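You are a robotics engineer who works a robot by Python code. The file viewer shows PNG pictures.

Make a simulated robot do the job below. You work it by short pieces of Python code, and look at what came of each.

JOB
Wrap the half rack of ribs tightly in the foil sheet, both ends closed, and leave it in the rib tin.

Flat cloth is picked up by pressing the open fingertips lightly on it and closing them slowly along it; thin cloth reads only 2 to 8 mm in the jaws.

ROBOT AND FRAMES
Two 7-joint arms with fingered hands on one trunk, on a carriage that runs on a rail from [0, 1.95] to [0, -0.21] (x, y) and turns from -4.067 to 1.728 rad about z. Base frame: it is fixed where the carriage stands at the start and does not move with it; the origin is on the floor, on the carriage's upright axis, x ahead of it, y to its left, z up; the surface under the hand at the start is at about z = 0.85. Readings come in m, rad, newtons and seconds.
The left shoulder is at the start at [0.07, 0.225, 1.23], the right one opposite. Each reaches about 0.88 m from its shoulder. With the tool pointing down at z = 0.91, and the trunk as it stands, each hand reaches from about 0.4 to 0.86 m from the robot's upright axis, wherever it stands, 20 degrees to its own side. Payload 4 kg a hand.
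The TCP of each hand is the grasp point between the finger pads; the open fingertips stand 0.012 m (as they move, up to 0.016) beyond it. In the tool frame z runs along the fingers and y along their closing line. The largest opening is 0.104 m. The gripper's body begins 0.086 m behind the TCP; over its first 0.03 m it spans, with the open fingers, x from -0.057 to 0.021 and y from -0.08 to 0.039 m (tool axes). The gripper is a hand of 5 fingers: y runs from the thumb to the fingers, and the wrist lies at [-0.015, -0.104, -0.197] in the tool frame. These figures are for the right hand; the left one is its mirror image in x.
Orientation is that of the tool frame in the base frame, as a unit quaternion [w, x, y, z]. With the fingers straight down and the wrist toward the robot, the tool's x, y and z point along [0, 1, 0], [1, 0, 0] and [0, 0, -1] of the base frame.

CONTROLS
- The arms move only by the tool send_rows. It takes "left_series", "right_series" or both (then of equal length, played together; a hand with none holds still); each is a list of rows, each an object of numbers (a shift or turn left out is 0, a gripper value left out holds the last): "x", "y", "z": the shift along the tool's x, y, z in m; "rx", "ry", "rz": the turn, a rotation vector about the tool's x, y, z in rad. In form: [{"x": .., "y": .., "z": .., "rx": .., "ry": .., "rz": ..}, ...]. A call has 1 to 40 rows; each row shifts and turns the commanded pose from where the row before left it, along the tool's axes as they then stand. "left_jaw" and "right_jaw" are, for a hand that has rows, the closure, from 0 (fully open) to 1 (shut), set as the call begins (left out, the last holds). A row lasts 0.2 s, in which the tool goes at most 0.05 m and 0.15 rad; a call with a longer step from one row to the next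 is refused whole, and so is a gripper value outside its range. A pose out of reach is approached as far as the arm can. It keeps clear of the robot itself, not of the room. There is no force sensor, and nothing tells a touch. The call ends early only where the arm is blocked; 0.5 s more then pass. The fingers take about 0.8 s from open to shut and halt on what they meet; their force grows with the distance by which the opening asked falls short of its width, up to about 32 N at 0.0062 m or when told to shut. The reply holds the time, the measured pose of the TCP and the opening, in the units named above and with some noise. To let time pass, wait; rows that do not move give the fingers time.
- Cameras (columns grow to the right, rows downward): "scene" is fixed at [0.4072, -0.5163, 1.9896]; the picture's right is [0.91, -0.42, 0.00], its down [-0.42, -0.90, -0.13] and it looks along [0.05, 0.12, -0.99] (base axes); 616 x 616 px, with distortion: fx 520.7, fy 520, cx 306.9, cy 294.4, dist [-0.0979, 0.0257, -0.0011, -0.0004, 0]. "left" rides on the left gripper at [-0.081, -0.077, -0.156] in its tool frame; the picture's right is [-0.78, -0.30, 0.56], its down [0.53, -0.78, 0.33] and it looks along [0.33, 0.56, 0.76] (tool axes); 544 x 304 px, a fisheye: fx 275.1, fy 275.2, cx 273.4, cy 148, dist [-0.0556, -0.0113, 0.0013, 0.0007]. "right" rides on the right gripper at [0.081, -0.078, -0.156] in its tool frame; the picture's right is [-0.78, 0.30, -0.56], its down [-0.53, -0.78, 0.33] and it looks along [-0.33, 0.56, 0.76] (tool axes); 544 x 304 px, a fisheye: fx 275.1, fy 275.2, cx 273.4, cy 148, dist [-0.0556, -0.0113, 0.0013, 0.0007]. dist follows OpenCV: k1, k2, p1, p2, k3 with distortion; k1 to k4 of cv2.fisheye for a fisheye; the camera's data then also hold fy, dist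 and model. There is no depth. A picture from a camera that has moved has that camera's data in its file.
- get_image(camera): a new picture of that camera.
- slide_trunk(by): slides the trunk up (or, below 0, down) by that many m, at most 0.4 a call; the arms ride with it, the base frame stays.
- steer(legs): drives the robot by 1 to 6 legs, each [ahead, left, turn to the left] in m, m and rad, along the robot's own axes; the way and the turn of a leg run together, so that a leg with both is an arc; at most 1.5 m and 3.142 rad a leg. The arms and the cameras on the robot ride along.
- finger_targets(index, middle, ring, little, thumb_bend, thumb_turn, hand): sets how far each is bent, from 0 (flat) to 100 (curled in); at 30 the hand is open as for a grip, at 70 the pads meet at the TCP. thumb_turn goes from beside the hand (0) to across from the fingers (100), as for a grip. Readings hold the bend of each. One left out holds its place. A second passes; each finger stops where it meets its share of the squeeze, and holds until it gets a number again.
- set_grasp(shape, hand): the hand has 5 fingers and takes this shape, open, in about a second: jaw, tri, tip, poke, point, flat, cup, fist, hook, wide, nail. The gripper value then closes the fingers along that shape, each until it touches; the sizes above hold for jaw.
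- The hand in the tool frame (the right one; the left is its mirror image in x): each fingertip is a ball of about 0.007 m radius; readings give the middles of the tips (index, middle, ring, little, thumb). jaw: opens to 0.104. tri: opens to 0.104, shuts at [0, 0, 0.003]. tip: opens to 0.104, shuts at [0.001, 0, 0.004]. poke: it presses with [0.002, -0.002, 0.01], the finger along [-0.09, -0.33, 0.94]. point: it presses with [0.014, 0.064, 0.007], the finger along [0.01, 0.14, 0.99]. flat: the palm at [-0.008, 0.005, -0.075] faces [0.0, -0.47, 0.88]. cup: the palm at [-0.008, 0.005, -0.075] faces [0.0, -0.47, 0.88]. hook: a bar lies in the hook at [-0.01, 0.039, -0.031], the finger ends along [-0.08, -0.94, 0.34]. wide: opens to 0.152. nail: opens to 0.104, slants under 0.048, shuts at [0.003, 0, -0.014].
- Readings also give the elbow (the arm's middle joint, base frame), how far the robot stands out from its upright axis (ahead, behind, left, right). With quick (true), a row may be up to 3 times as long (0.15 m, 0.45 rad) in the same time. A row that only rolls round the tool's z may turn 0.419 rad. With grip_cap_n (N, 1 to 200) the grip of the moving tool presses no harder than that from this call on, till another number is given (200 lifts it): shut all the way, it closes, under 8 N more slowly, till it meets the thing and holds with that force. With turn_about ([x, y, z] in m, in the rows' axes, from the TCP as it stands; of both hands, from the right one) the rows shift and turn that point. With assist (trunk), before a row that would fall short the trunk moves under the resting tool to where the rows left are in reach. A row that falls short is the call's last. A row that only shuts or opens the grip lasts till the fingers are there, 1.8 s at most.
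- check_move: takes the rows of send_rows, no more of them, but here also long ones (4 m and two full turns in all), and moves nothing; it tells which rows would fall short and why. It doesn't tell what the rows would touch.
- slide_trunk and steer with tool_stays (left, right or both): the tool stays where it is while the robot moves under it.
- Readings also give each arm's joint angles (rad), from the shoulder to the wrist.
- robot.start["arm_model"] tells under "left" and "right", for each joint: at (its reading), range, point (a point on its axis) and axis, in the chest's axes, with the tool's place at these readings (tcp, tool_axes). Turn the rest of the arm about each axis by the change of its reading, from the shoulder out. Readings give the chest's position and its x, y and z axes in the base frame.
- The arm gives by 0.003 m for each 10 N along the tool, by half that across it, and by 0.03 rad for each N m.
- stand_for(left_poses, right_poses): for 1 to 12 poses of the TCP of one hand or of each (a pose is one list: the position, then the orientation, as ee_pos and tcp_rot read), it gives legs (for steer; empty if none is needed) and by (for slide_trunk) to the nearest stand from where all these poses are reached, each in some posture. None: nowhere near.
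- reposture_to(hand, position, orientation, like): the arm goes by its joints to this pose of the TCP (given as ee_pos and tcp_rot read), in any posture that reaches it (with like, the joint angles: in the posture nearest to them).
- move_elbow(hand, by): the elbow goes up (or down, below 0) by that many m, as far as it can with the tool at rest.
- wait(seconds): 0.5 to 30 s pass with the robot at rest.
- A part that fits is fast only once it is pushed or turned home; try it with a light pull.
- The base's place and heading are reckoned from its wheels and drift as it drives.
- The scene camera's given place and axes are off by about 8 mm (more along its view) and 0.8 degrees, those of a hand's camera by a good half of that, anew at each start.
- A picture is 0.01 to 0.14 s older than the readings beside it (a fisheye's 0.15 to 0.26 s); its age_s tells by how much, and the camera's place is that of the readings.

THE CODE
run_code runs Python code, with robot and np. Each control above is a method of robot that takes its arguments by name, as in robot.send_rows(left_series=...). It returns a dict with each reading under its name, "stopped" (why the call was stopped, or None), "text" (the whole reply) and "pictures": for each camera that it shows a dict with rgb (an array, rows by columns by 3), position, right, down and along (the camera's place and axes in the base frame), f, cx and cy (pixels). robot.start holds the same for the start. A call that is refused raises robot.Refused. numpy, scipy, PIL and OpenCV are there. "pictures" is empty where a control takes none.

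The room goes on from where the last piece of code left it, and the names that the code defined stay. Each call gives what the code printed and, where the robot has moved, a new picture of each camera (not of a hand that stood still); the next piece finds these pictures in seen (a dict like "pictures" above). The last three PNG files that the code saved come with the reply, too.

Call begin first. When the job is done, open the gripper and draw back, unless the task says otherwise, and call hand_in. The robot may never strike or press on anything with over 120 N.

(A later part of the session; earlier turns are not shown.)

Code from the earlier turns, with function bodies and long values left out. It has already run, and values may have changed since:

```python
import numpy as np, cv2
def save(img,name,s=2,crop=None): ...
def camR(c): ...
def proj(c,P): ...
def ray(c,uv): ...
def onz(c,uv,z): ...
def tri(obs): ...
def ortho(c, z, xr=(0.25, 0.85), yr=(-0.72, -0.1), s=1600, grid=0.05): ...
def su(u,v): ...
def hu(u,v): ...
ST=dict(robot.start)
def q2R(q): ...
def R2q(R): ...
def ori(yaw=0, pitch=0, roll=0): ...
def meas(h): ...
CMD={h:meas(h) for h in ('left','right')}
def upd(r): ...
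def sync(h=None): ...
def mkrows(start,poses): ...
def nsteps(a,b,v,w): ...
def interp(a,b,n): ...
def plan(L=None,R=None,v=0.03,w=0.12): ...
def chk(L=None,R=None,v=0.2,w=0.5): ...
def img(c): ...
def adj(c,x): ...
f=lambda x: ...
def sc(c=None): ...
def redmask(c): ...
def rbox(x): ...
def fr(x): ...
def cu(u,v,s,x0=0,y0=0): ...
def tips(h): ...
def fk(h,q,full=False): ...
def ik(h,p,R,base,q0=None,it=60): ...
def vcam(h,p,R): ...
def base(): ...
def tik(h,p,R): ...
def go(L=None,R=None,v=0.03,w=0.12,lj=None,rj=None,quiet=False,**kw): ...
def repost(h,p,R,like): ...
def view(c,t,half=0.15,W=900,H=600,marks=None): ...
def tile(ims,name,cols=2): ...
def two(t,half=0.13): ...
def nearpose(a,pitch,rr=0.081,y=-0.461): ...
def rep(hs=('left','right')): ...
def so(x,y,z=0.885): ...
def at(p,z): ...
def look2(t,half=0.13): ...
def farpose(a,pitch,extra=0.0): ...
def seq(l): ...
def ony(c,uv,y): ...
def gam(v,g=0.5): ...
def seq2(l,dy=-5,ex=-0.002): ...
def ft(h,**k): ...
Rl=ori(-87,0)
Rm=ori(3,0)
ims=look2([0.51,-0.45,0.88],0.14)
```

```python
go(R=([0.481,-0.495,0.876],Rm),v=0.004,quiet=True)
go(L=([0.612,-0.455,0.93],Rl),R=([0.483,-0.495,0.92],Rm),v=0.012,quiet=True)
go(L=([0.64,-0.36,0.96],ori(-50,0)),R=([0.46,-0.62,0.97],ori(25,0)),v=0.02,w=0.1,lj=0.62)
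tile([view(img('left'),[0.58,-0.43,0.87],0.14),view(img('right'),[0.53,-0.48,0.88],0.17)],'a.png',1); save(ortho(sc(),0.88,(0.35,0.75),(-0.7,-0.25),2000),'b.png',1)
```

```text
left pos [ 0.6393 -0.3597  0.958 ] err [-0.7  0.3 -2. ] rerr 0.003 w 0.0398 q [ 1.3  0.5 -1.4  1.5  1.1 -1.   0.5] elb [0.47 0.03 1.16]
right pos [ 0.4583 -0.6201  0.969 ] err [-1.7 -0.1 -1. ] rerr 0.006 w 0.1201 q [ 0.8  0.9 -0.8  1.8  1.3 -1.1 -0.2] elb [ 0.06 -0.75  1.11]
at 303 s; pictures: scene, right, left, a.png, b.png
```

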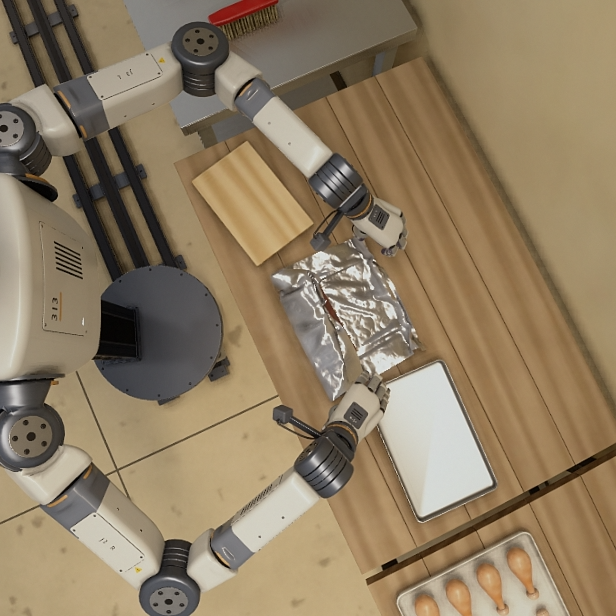

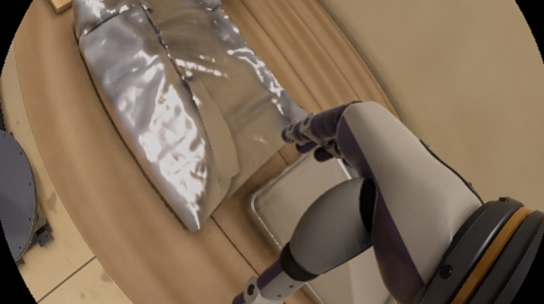

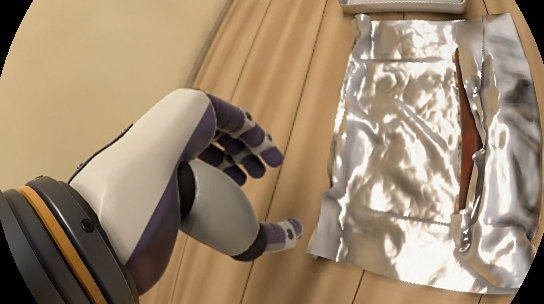

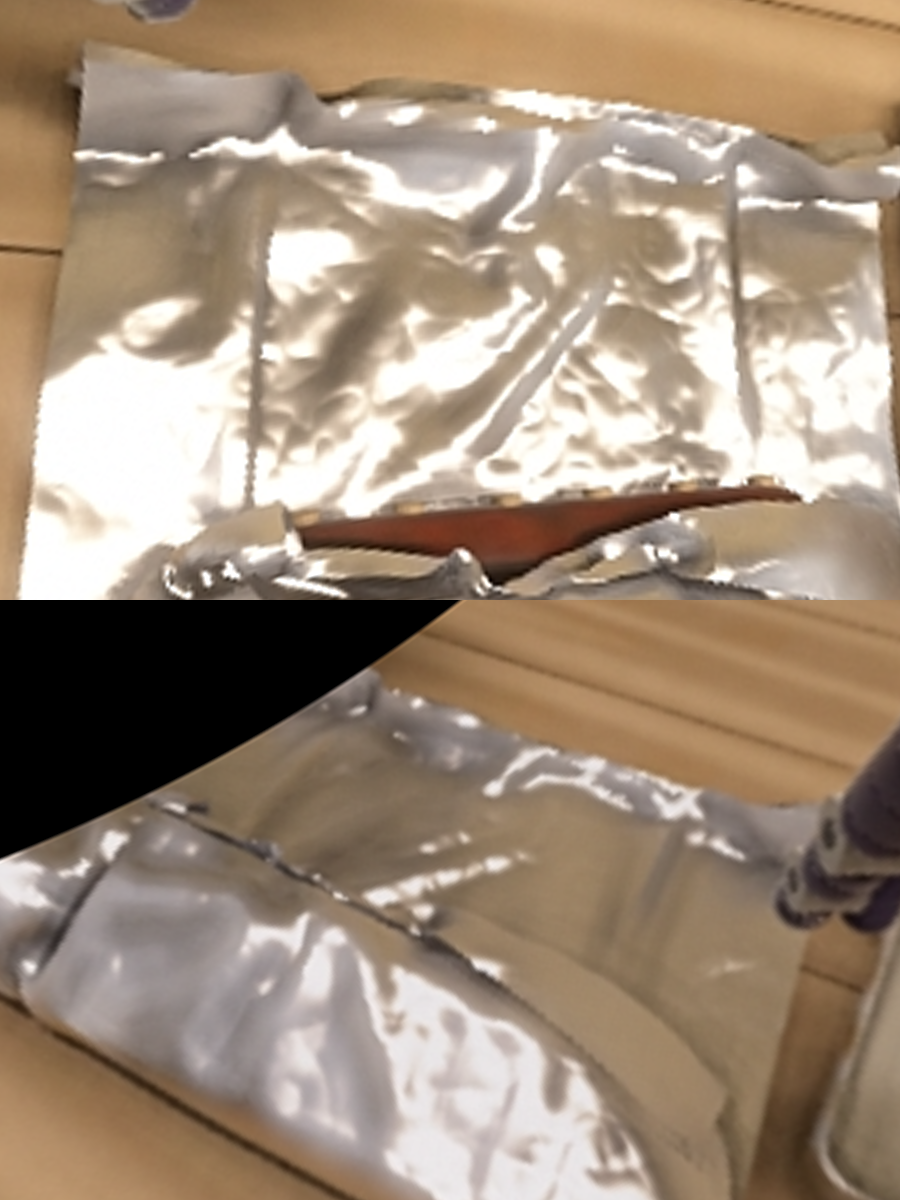

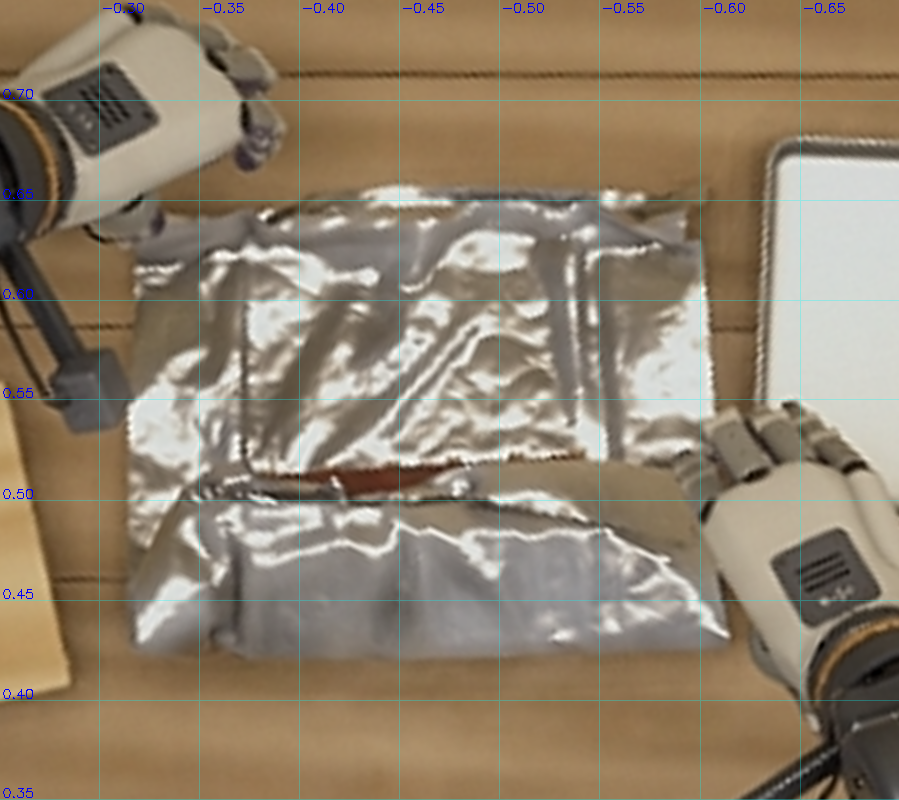

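```python
Rl=ori(-14,0); pl=np.array([0.643,-0.474,0.8615])
chk(L=[(at(pl,0.92),Rl),(pl,Rl),(pl+[0.025,0,0.005],Rl)])
go(L=(at(pl,0.92),Rl),w=0.1)
go(L=(at(pl,0.87),Rl),v=0.01,quiet=True)
go(L=(pl,Rl),v=0.003)
go(L=[(None,None)]*1,lj=0.8,quiet=True)
go(L=[(None,None)]*6,lj=1.0,grip_cap_n=14)
go(L=(pl+[0.002,0,0.008],Rl),v=0.003)
Rm=ori(4,5)
go(R=([0.44,-0.50,0.94],Rm),v=0.02)
go(R=([0.474,-0.472,0.915],Rm),v=0.008)
print(tips('right'))
tile(look2([0.58,-0.47,0.88],0.13),'a.png')
```

```text
every row is in reach
left fingertips at the last pose, as now bent (base frame): [[0.693, -0.486, 0.862], [0.697, -0.469, 0.862], [0.702, -0.454, 0.866], [0.707, -0.439, 0.88], [0.641, -0.467, 0.863]]
left pos [ 0.6434 -0.4736  0.9201] err [0.4 0.4 0.1] rerr 0.005 w 0.0398 q [ 1.3  0.  -1.5  1.   0.7 -1.2  1.2] elb [ 0.45 -0.13  1.14]
left pos [ 0.6434 -0.4741  0.8626] err [ 0.4 -0.1  1.1] rerr 0.005 w 0.0398 q [ 1.2  0.  -1.5  0.9  0.7 -1.1  1.2] elb [ 0.44 -0.14  1.12]
left pos [ 0.6424 -0.474   0.8631] err [-0.6  0.   1.6] rerr 0.005 w 0.0071 q [ 1.2  0.  -1.5  0.9  0.7 -1.1  1.2] elb [ 0.44 -0.14  1.12]
left pos [ 0.6443 -0.4744  0.8704] err [-0.7 -0.4  0.9] rerr 0.005 w 0.0036 q [ 1.2  0.  -1.5  1.   0.7 -1.1  1.2] elb [ 0.44 -0.14  1.12]
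right pos [ 0.4368 -0.4999  0.9373] err [-3.2  0.1 -2.7] rerr 0.004 w 0.1201 q [ 0.7  0.8 -0.9  2.2  0.6 -1.3  0.7] elb [ 0.08 -0.72  1.04]
right pos [ 0.4706 -0.4713  0.913 ] err [-3.4  0.7 -2. ] rerr 0.008 w 0.1201 q [ 0.7  0.7 -0.9  2.   0.5 -1.2  0.7] elb [ 0.11 -0.69  1.03]
[[ 0.5283 -0.4606  0.9148]
 [ 0.5306 -0.4772  0.9144]
 [ 0.5324 -0.4951  0.9179]
 [ 0.5287 -0.5102  0.9367]
 [ 0.3941 -0.4791  0.9122]]
at 316 s; pictures: scene, right, left, a.png
```

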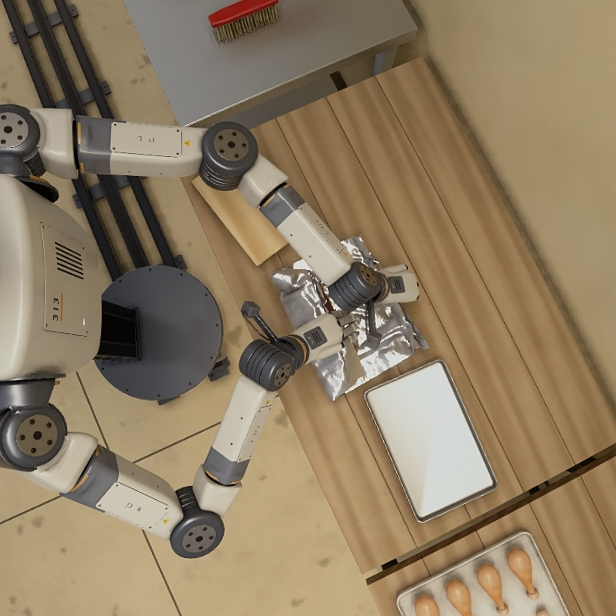

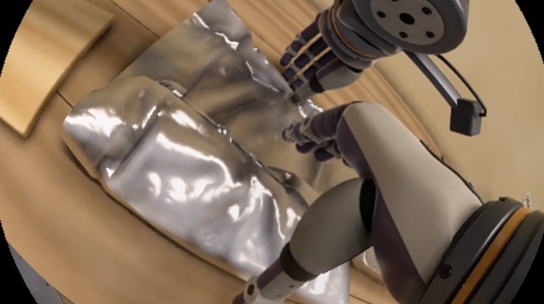

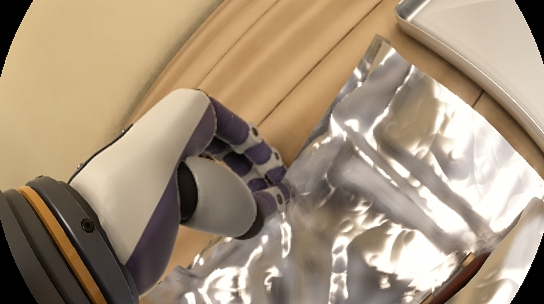

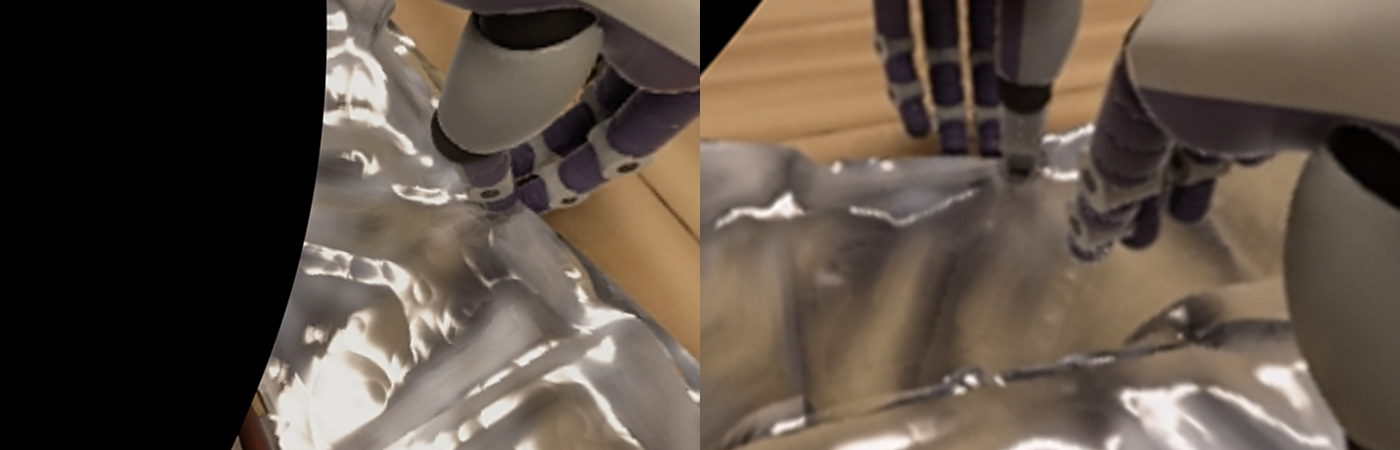

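```python
go(R=([0.476,-0.472,0.872],Rm),v=0.006); print(tips('right'))
go(L=(pl+[0.014,0,0.008],Rl),R=([0.473,-0.472,0.872],Rm),v=0.002)
a=ortho(sc(),0.88,(0.38,0.72),(-0.66,-0.27),1800)
go(L=(pl+[0.024,0,0.008],Rl),v=0.002)
b=ortho(sc(),0.88,(0.38,0.72),(-0.66,-0.27),1800)
tile([a,b],'b.png'); save(view(img('right'),[0.50,-0.43,0.88],0.14),'a.png',1)
```

```text
right pos [ 0.4741 -0.4723  0.8697] err [-1.9 -0.3 -2.3] rerr 0.009 w 0.1204 q [ 0.6  0.7 -1.   2.   0.5 -1.1  0.7] elb [ 0.1  -0.69  1.01]
[[ 0.5318 -0.4615  0.8715]
 [ 0.5342 -0.4782  0.8711]
 [ 0.536  -0.496   0.8746]
 [ 0.5323 -0.5111  0.8934]
 [ 0.3976 -0.4802  0.8689]]
left pos [ 0.6534 -0.4744  0.8696] err [-3.6 -0.4  0.1] rerr 0.009 w 0.0029 q [ 1.2 -0.  -1.5  0.9  0.7 -1.1  1.2] elb [ 0.44 -0.14  1.12]
right pos [ 0.4722 -0.4715  0.8718] err [-0.8  0.5 -0.2] rerr 0.007 w 0.1223 q [ 0.6  0.7 -1.   2.   0.5 -1.2  0.7] elb [ 0.1  -0.69  1.01]
left pos [ 0.6658 -0.4745  0.8695] err [-1.2 -0.5  0. ] rerr 0.008 w 0.0002 q [ 1.2 -0.  -1.5  0.8  0.7 -1.1  1.1] elb [ 0.44 -0.15  1.12]
at 325 s; pictures: scene, right, left, b.png, a.png
```

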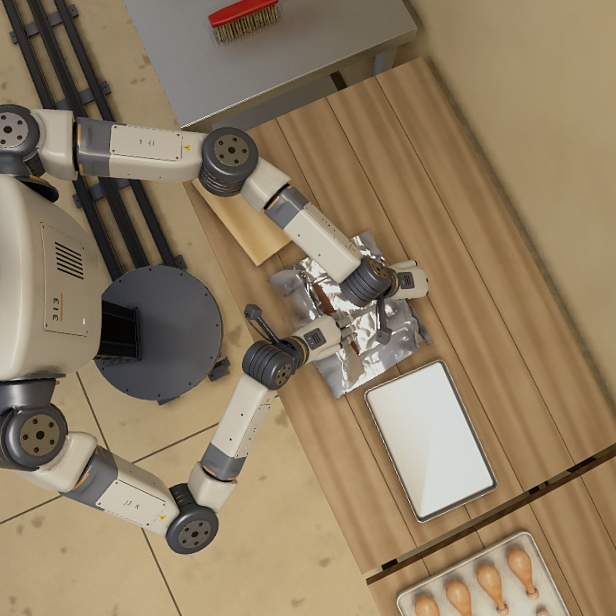

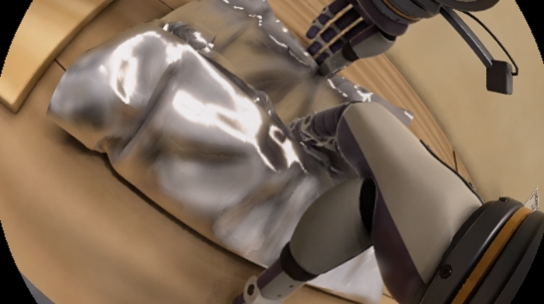

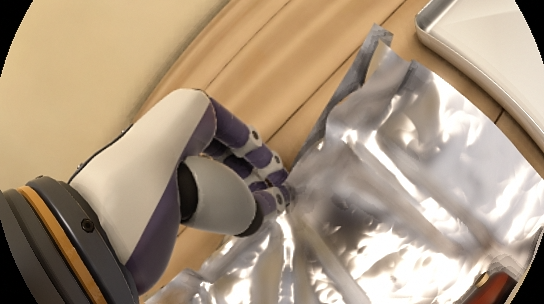

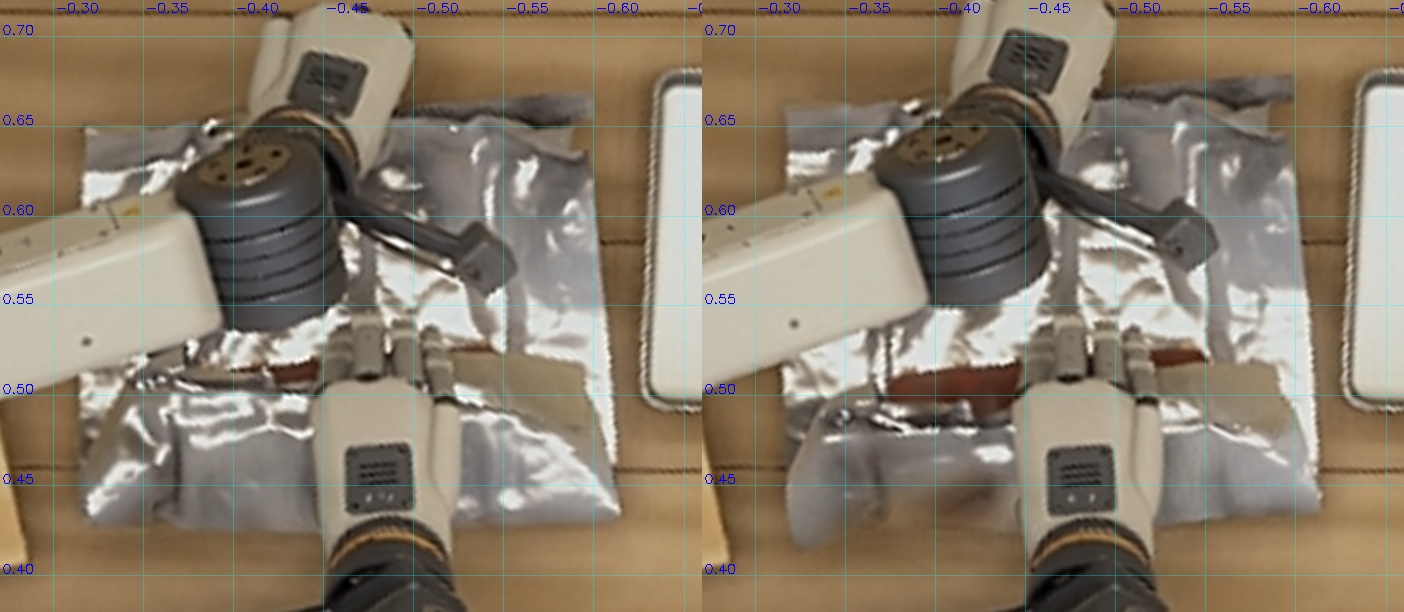

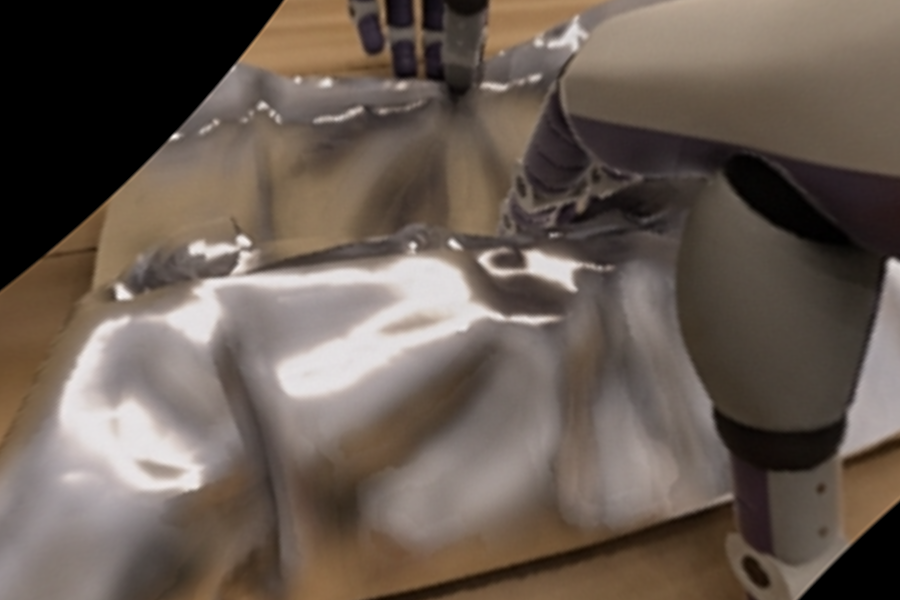

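```python
go(L=(pl+[0.022,0,0.003],Rl),R=([0.479,-0.472,0.872],Rm),v=0.003,quiet=True)
go(L=[(None,None)]*2,lj=0.7,quiet=True)
go(L=(at(CMD['left'][0],0.93),Rl),R=([0.481,-0.472,0.945],Rm),v=0.012,quiet=True)
go(L=[([0.64,-0.33,0.97],ori(-45,10)),([0.58,-0.22,0.94],ori(-92,28))],R=([0.44,-0.60,0.98],ori(20,5)),v=0.02,w=0.09)
tile([view(img('left'),[0.48,-0.40,0.88],0.12),view(img('right'),[0.50,-0.48,0.88],0.17)],'a.png',1); save(ortho(sc(),0.885,(0.35,0.75),(-0.7,-0.25),2000),'b.png',1)
```

```text
left pos [ 0.5795 -0.2201  0.9409] err [-0.5 -0.1  0.9] rerr 0.005 w 0.0317 q [ 0.9  1.  -1.2  1.6  2.3 -0.8 -1.3] elb [0.38 0.19 1.12]
right pos [ 0.4386 -0.5989  0.9798] err [-1.4  1.1 -0.2] rerr 0.008 w 0.1202 q [ 0.8  1.  -0.8  2.   1.2 -1.   0. ] elb [ 0.03 -0.76  1.11]
at 334 s; pictures: scene, right, left, a.png, b.png
```

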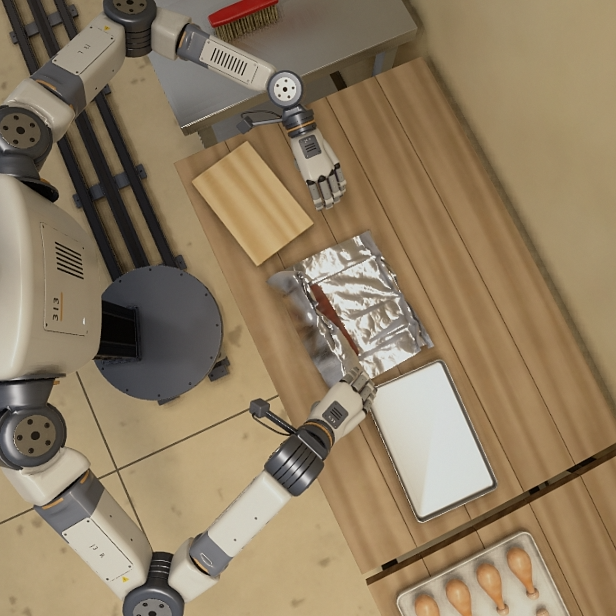

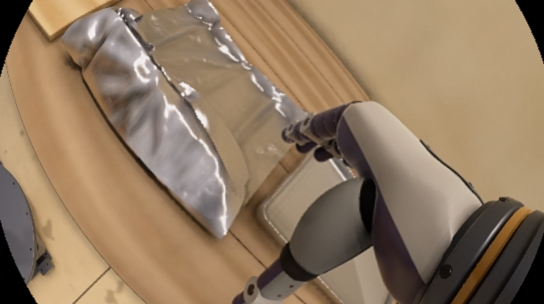

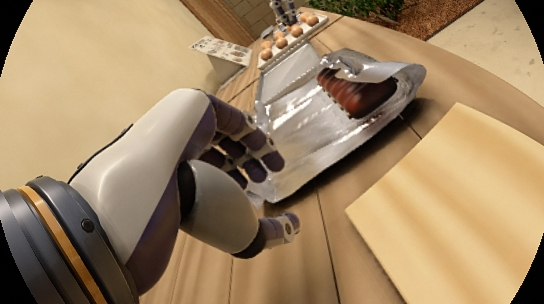

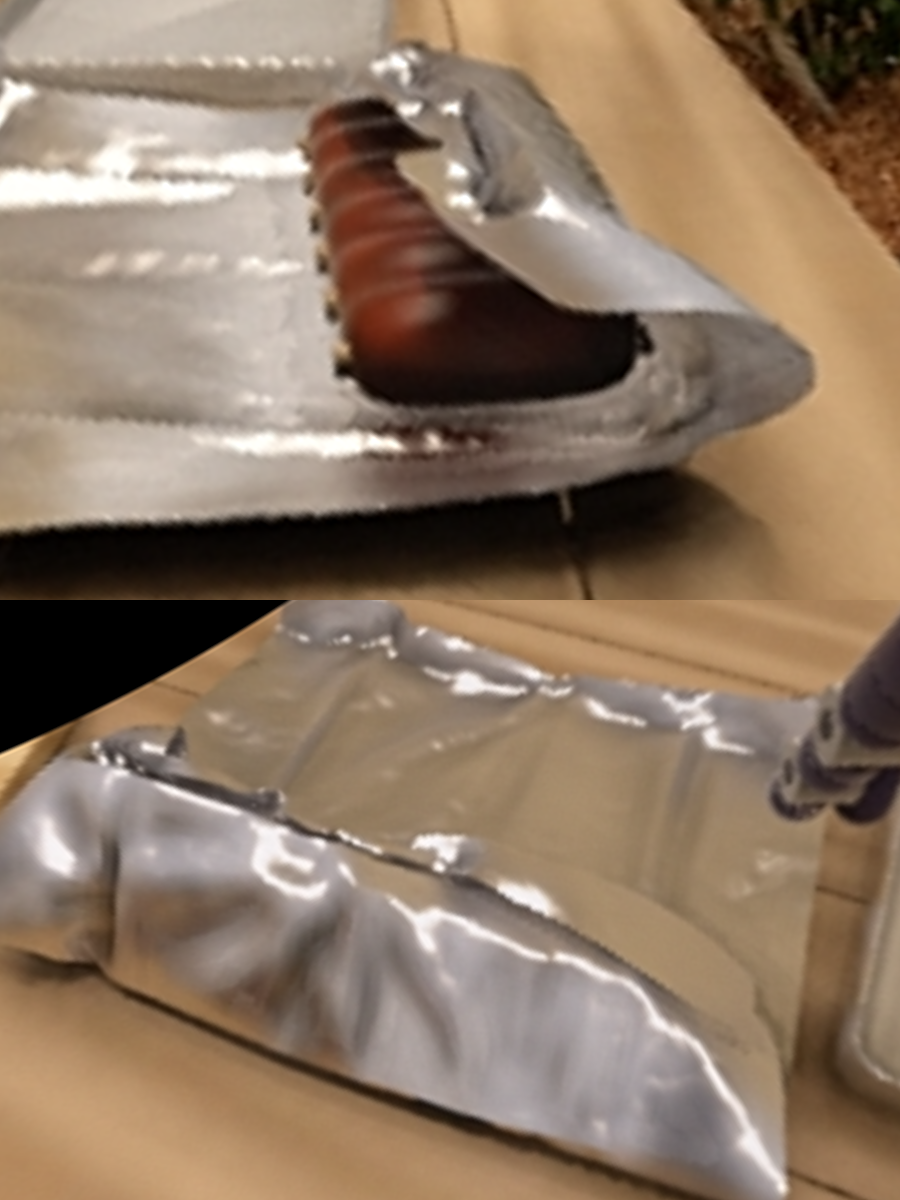

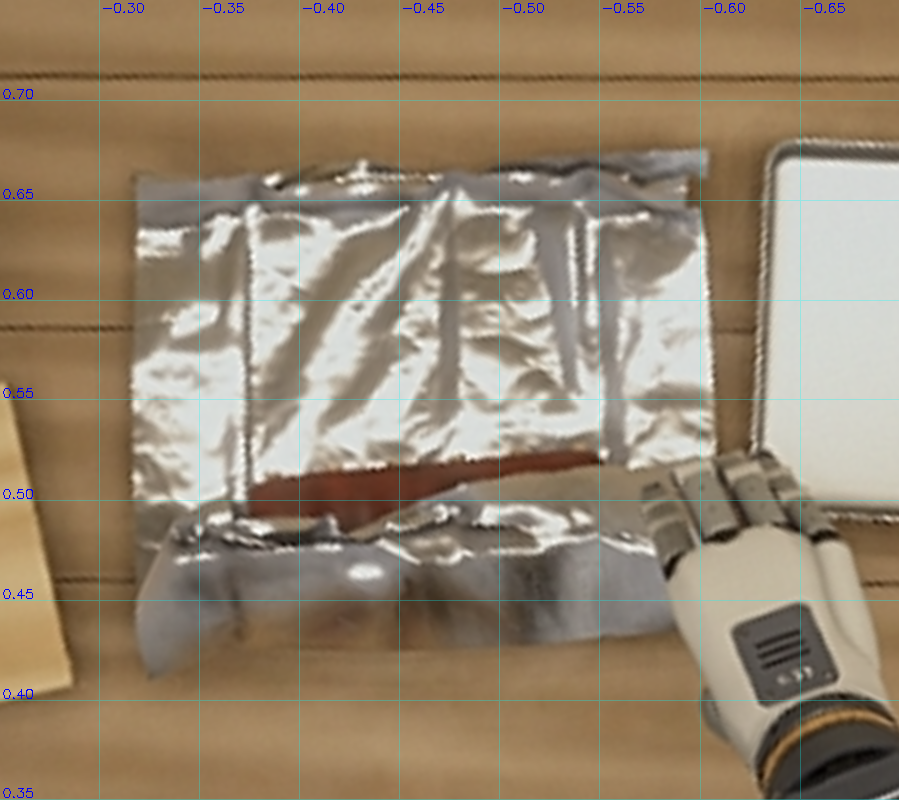

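```python
def shape(h,s):
    r=upd(robot.set_grasp(shape=s,hand=h)); print(h,s,ST[h+'_bend'],ST[h+'_fingertips']); return r
go(R=([0.40,-0.52,0.97],ori(5,20)))
shape('right','flat')
print(tips('right'))
FT=np.array(ST['right_fingertips'])
tile([view(img('left'),[0.42,-0.48,0.96],0.2),view(img('right'),[0.48,-0.5,0.95],0.17)],'a.png',1)
```

```text
right pos [ 0.3967 -0.5213  0.9666] err [-3.3 -1.3 -3.4] rerr 0.011 w 0.1202 q [ 0.4  1.  -0.7  2.4  0.4 -1.   0.8] elb [-0.02 -0.74  1.07]
right flat [2.0, 2.0, 3.0, 6.0, 32.0, 7.0] [[0.0104, 0.0933, -0.0196], [-0.0113, 0.1029, -0.0164], [-0.0322, 0.094, -0.0198], [-0.0535, 0.0715, -0.0312], [0.0493, 0.0513, -0.045]]
[[ 0.4763 -0.5036  1.0171]
 [ 0.4884 -0.5242  1.0172]
 [ 0.4809 -0.5459  1.0173]
 [ 0.4579 -0.5695  1.0202]
 [ 0.4247 -0.4694  1.0268]]
at 336 s; pictures: scene, right, a.png
```

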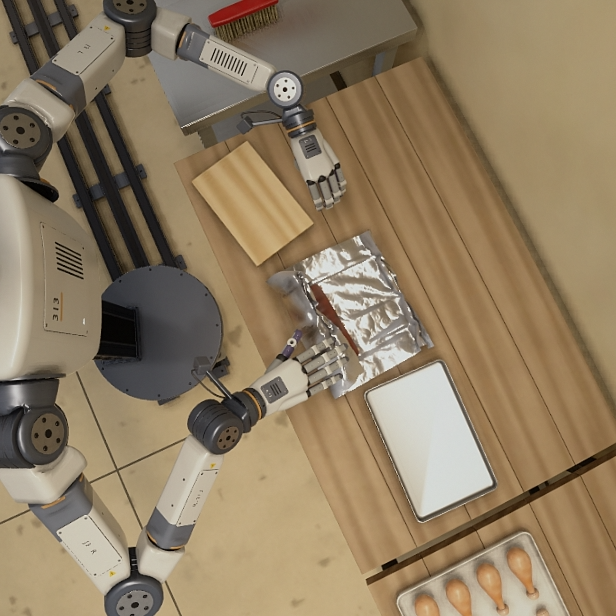

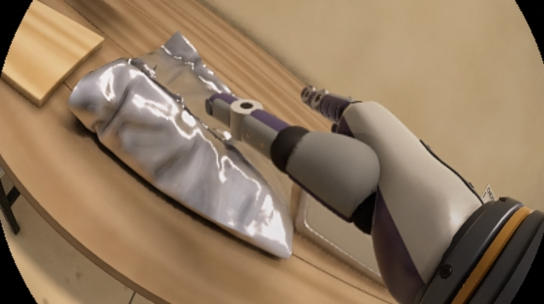

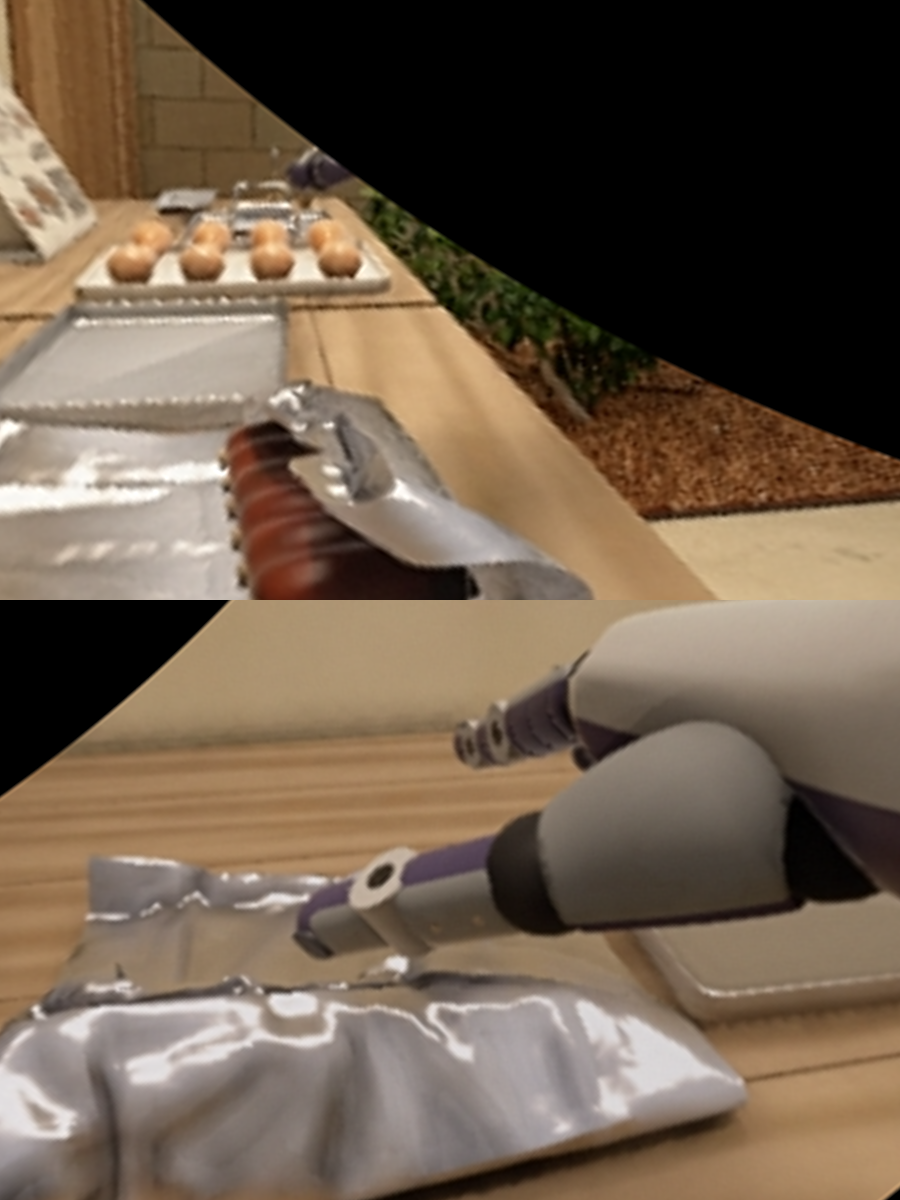

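```python
def flatpose(h,tip,yaw,pitch=23,roll=0):
    R=ori(yaw,pitch,roll); t=FT[1]*([1,1,1] if h=='right' else [-1,1,1])
    return (np.array(tip,float)-R@t,R)
ims=[]
for y in (-0.46,-0.52,-0.40):
    dx=(-0.46-y)*0.075
    go(R=flatpose('right',[0.478+dx,y,0.95],5),v=0.02,quiet=True)
    go(R=[flatpose('right',[0.495+dx,y,0.915],5),flatpose('right',[0.508+dx,y,0.896],5)],v=0.005)
    ims.append(view(img('left'),[0.47,-0.42,0.885],0.12,700,450))
    go(R=flatpose('right',[0.508+dx,y,0.95],5),v=0.015,quiet=True)
ims.append(view(img('left'),[0.47,-0.42,0.885],0.12,700,450))
tile(ims,'a.png')
go(R=flatpose('right',[0.44,-0.58,0.99],15),quiet=True)
save(ortho(sc(),0.885,(0.35,0.75),(-0.7,-0.25),2000),'b.png',1)
```

```text
right pos [ 0.4169 -0.456   0.8398] err [-2.1  0.4 -0.9] rerr 0.007 w 0.0002 q [ 0.2  0.7 -0.8  2.1 -0.1 -0.8  0.8] elb [-0.02 -0.67  0.97]
right pos [ 0.4207 -0.5161  0.8386] err [-2.8  0.3 -2.1] rerr 0.008 w 0.0961 q [ 0.2  0.9 -0.8  2.1  0.1 -0.6  0.8] elb [-0.03 -0.7   1.01]
right pos [ 0.4123 -0.3954  0.8389] err [-2.2  1.  -1.8] rerr 0.008 w 0.0 q [ 0.2  0.6 -0.9  2.1 -0.2 -0.9  0.8] elb [-0.   -0.63  0.95]
at 357 s; pictures: scene, right, a.png, b.png
```

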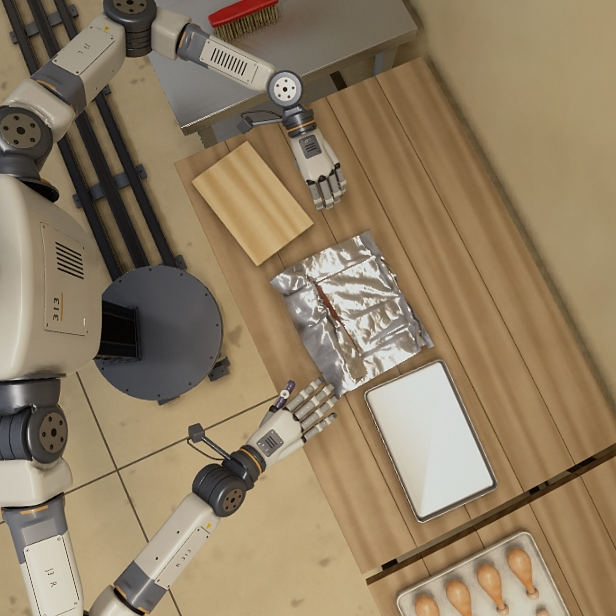

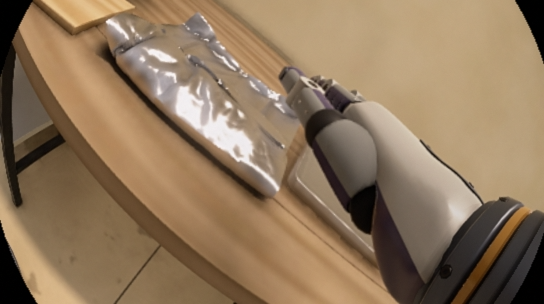

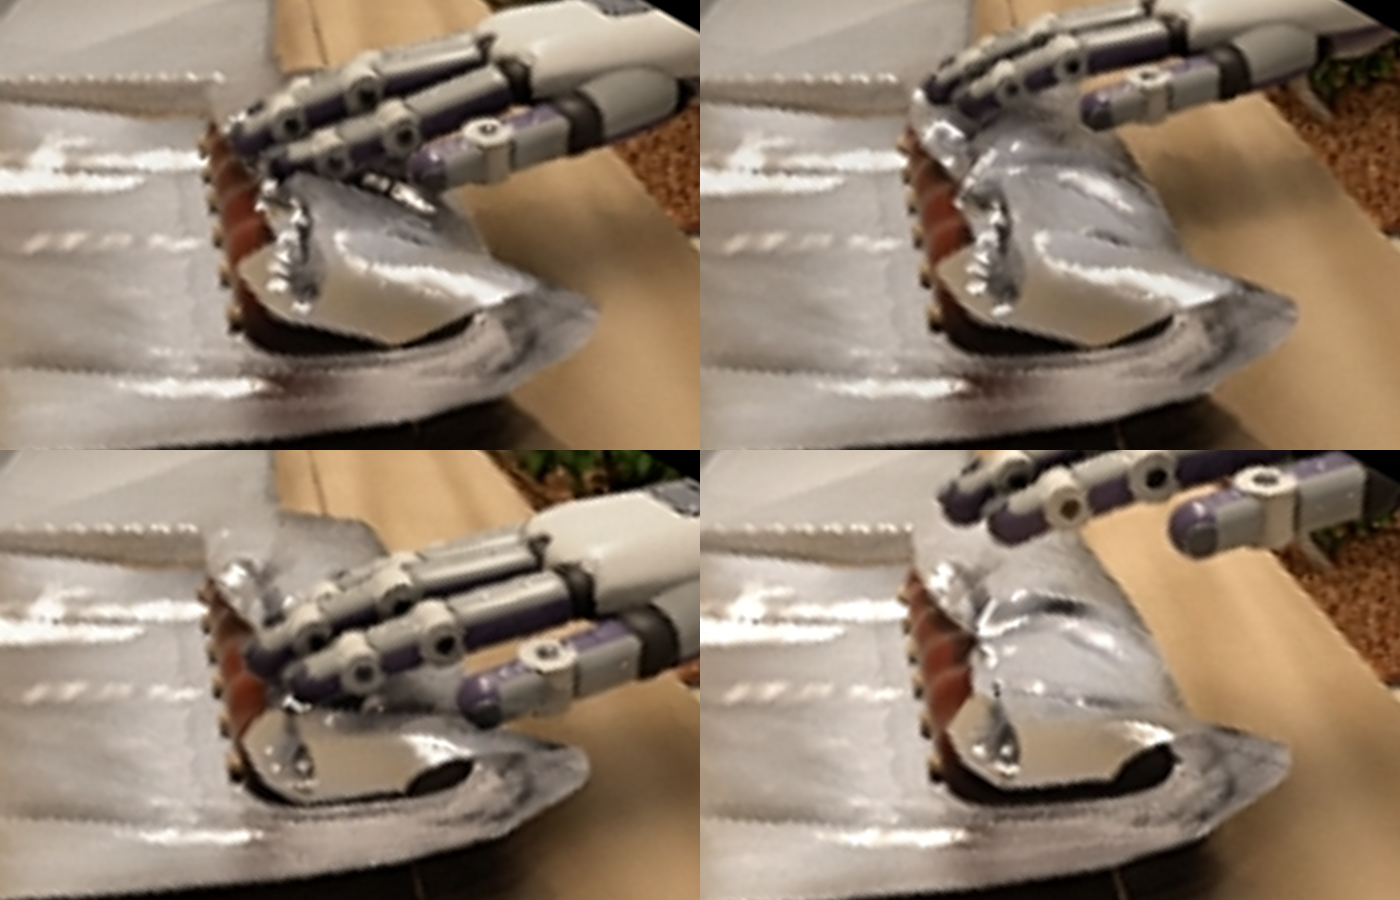

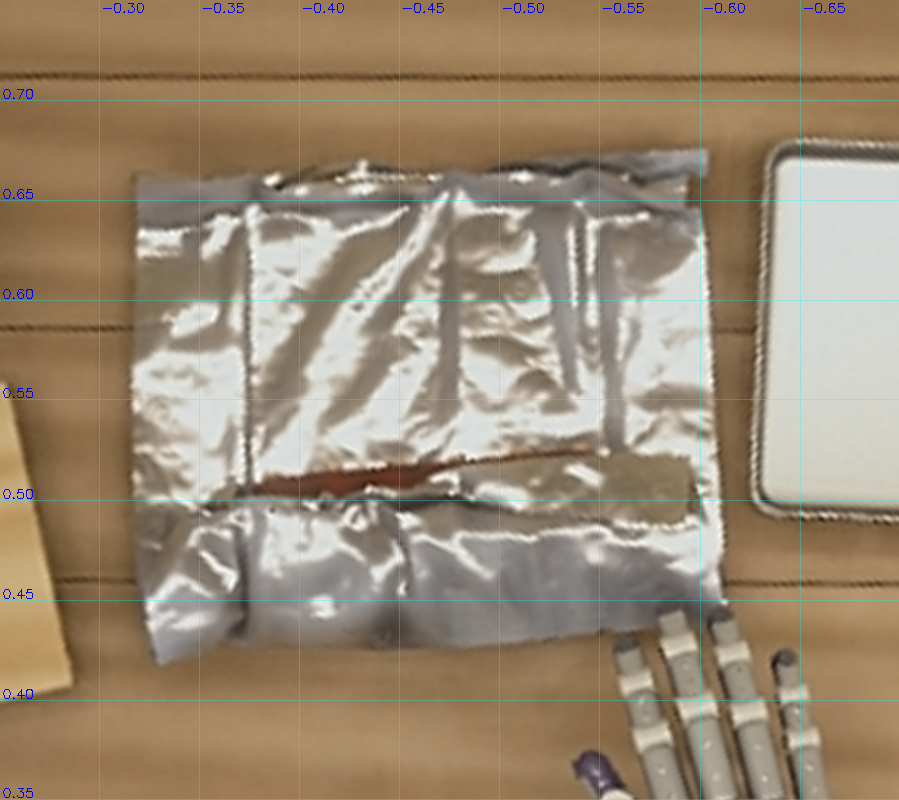

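```python
ims=[]
for y in (-0.50,-0.555):
    dx=(-0.46-y)*0.075
    go(R=flatpose('right',[0.515+dx,y,0.945],5,10),v=0.02,quiet=True)
    go(R=[flatpose('right',[0.524+dx,y,0.905],5,10),flatpose('right',[0.532+dx,y,0.888],5,10)],v=0.005)
    ims.append(view(img('left'),[0.48,-0.48,0.885],0.12,700,450))
    go(R=flatpose('right',[0.532+dx,y,0.95],5,10),v=0.015,quiet=True)
ims.append(view(img('left'),[0.48,-0.48,0.885],0.12,700,450))
go(R=([0.47,-0.62,0.96],ori(40,10)),w=0.1)
shape('right','jaw')
go(R=([0.51,-0.67,0.945],ori(66,22)),w=0.1)
ims.append(view(img('right'),[0.48,-0.55,0.88],0.10,700,450))
tile(ims,'a.png')
save(ortho(sc(),0.885,(0.35,0.75),(-0.7,-0.25),2000),'b.png',1)
```

```text
right pos [ 0.4334 -0.4948  0.8525] err [-2.5  2.5 -1.5] rerr 0.007 w 0.0 q [ 0.5  0.8 -0.9  2.1  0.4 -1.   0.7] elb [ 0.03 -0.7   1.01]
right pos [ 0.4386 -0.5513  0.8533] err [-1.4  1.  -0.7] rerr 0.007 w 0.0 q [ 0.5  0.9 -0.9  2.   0.5 -0.8  0.6] elb [ 0.02 -0.72  1.04]
right pos [ 0.4694 -0.6185  0.9586] err [-0.6  1.5 -1.4] rerr 0.007 w 0.0 q [ 0.9  1.  -0.9  1.6  1.7 -1.  -0.7] elb [ 0.06 -0.76  1.1 ]
right jaw [29.0, 29.0, 27.0, 25.0, 32.0, 92.0] [[0.0059, 0.0606, 0.0018], [-0.0111, 0.0604, 0.0043], [-0.0278, 0.0638, -0.0012], [-0.0436, 0.0603, -0.0205], [0.0065, -0.0543, 0.0032]]
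right pos [ 0.5094 -0.6691  0.9434] err [-0.6  0.9 -1.6] rerr 0.007 w 0.099 q [ 1.   0.7 -0.8  0.8  2.  -1.5 -1.5] elb [ 0.16 -0.71  1.09]
at 373 s; pictures: scene, right, a.png, b.png
```

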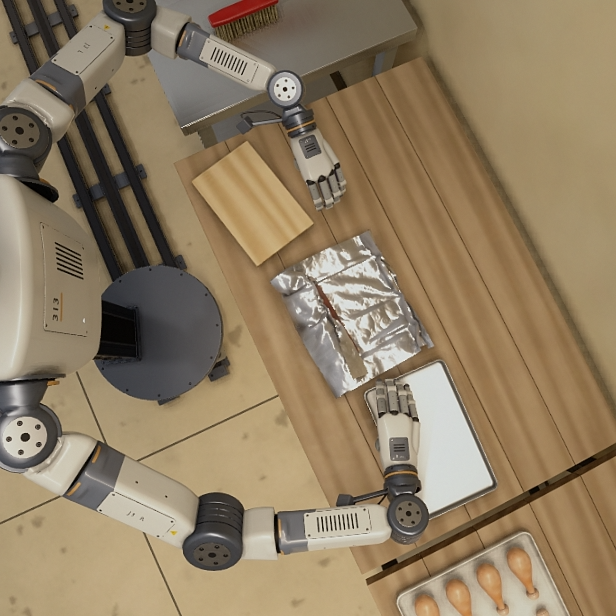

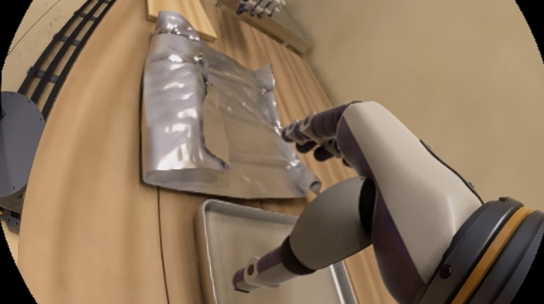

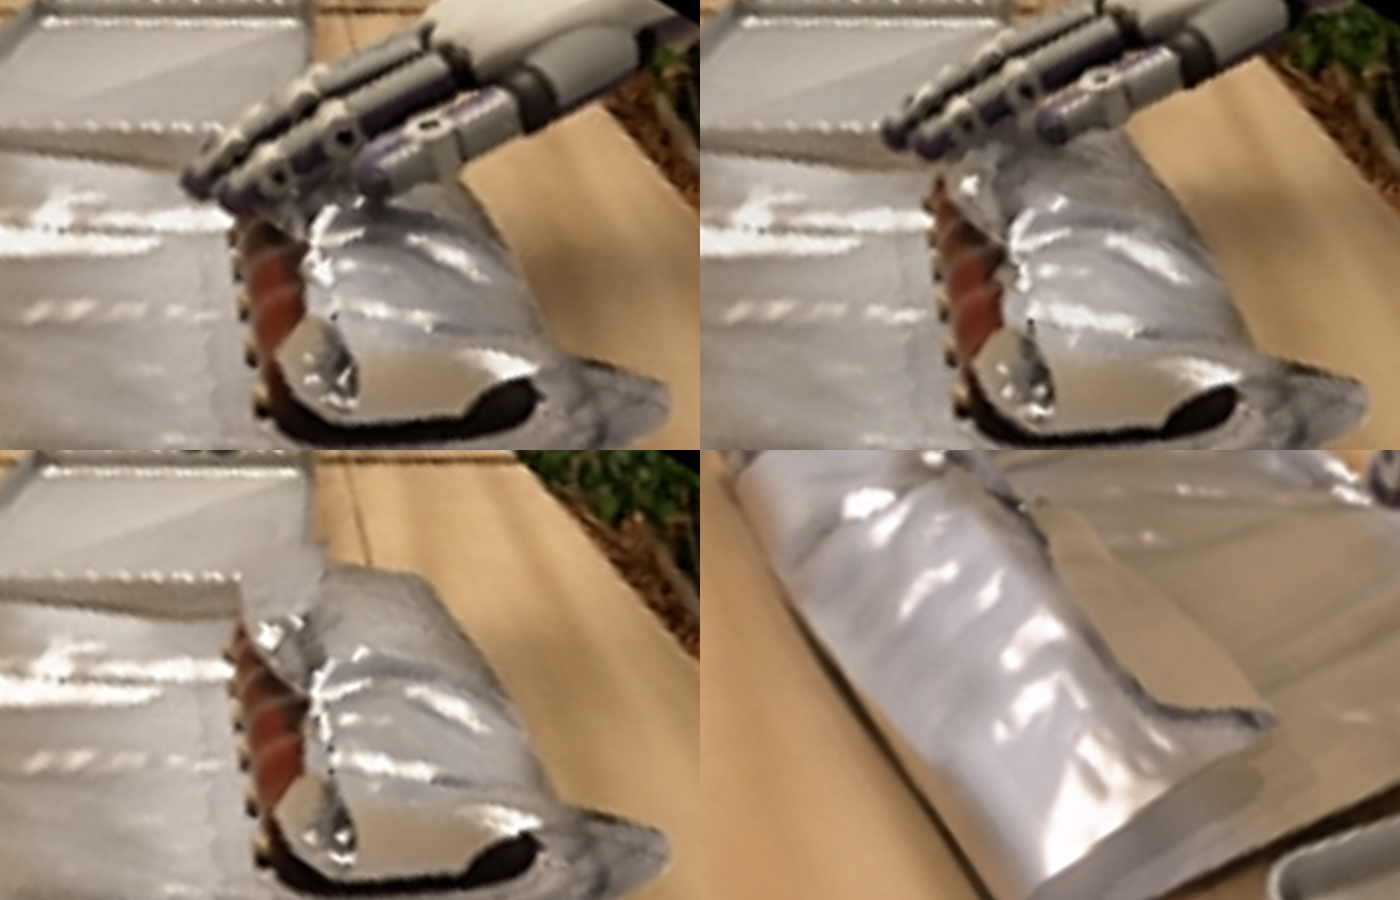

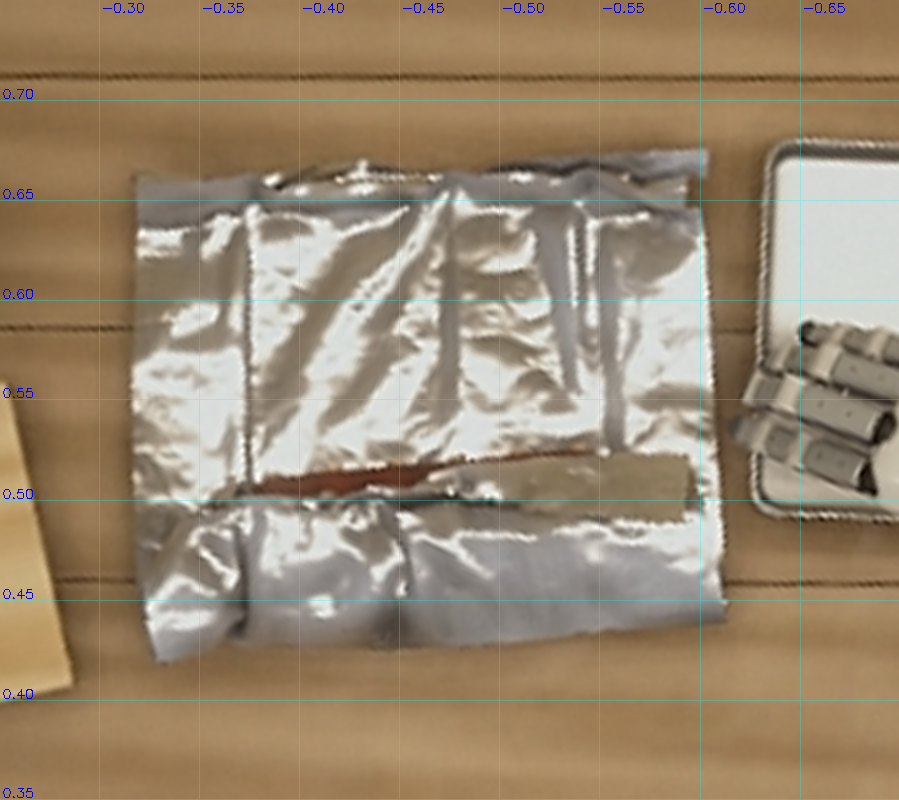

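```python
fy=3.5; eu=np.array([np.cos(np.radians(fy)),np.sin(np.radians(fy)),0]); ev=np.array([-eu[1],eu[0],0])
RL,RR=ori(fy-18),ori(fy+14)
pL=np.array([0.654,-0.376,0]); pR=np.array([0.664,-0.543,0])
go(L=[([0.60,-0.26,0.98],ori(-70,10)),(at(pL,0.94)+[0,0.02,0],RL)],R=[([0.55,-0.64,0.98],ori(40,5)),(at(pR,0.94)-[0,0.01,0],RR)],lj=0.65,rj=0.65,w=0.1)
go(L=(at(pL,0.885),RL),R=(at(pR,0.885),RR),v=0.012)
tile(look2([0.655,-0.46,0.865],0.14),'a.png')
tile([ortho(img('left'),0.865,(0.5,0.75),(-0.65,-0.25),1800),ortho(img('right'),0.865,(0.5,0.75),(-0.65,-0.25),1800)],'b.png')
```

```text
left pos [ 0.654  -0.3545  0.9408] err [0.  1.5 0.8] rerr 0.004 w 0.0365 q [ 1.4  0.4 -1.6  1.4  0.8 -1.2  1.3] elb [ 0.48 -0.01  1.17]
right pos [ 0.6641 -0.549   0.9392] err [ 0.1  4.  -0.8] rerr 0.006 w 0.0364 q [ 1.2  0.4 -1.1  1.   1.2 -1.  -0.1] elb [ 0.25 -0.64  1.12]
left pos [ 0.6519 -0.3767  0.8858] err [-2.1 -0.7  0.8] rerr 0.003 w 0.0365 q [ 1.3  0.3 -1.6  1.3  0.7 -1.2  1.3] elb [ 0.47 -0.03  1.14]
right pos [ 0.6636 -0.5392  0.8852] err [-0.4  3.8  0.2] rerr 0.011 w 0.0364 q [ 1.1  0.3 -1.1  0.9  1.2 -0.9 -0.2] elb [ 0.25 -0.63  1.1 ]
at 379 s; pictures: scene, right, left, a.png, b.png
```

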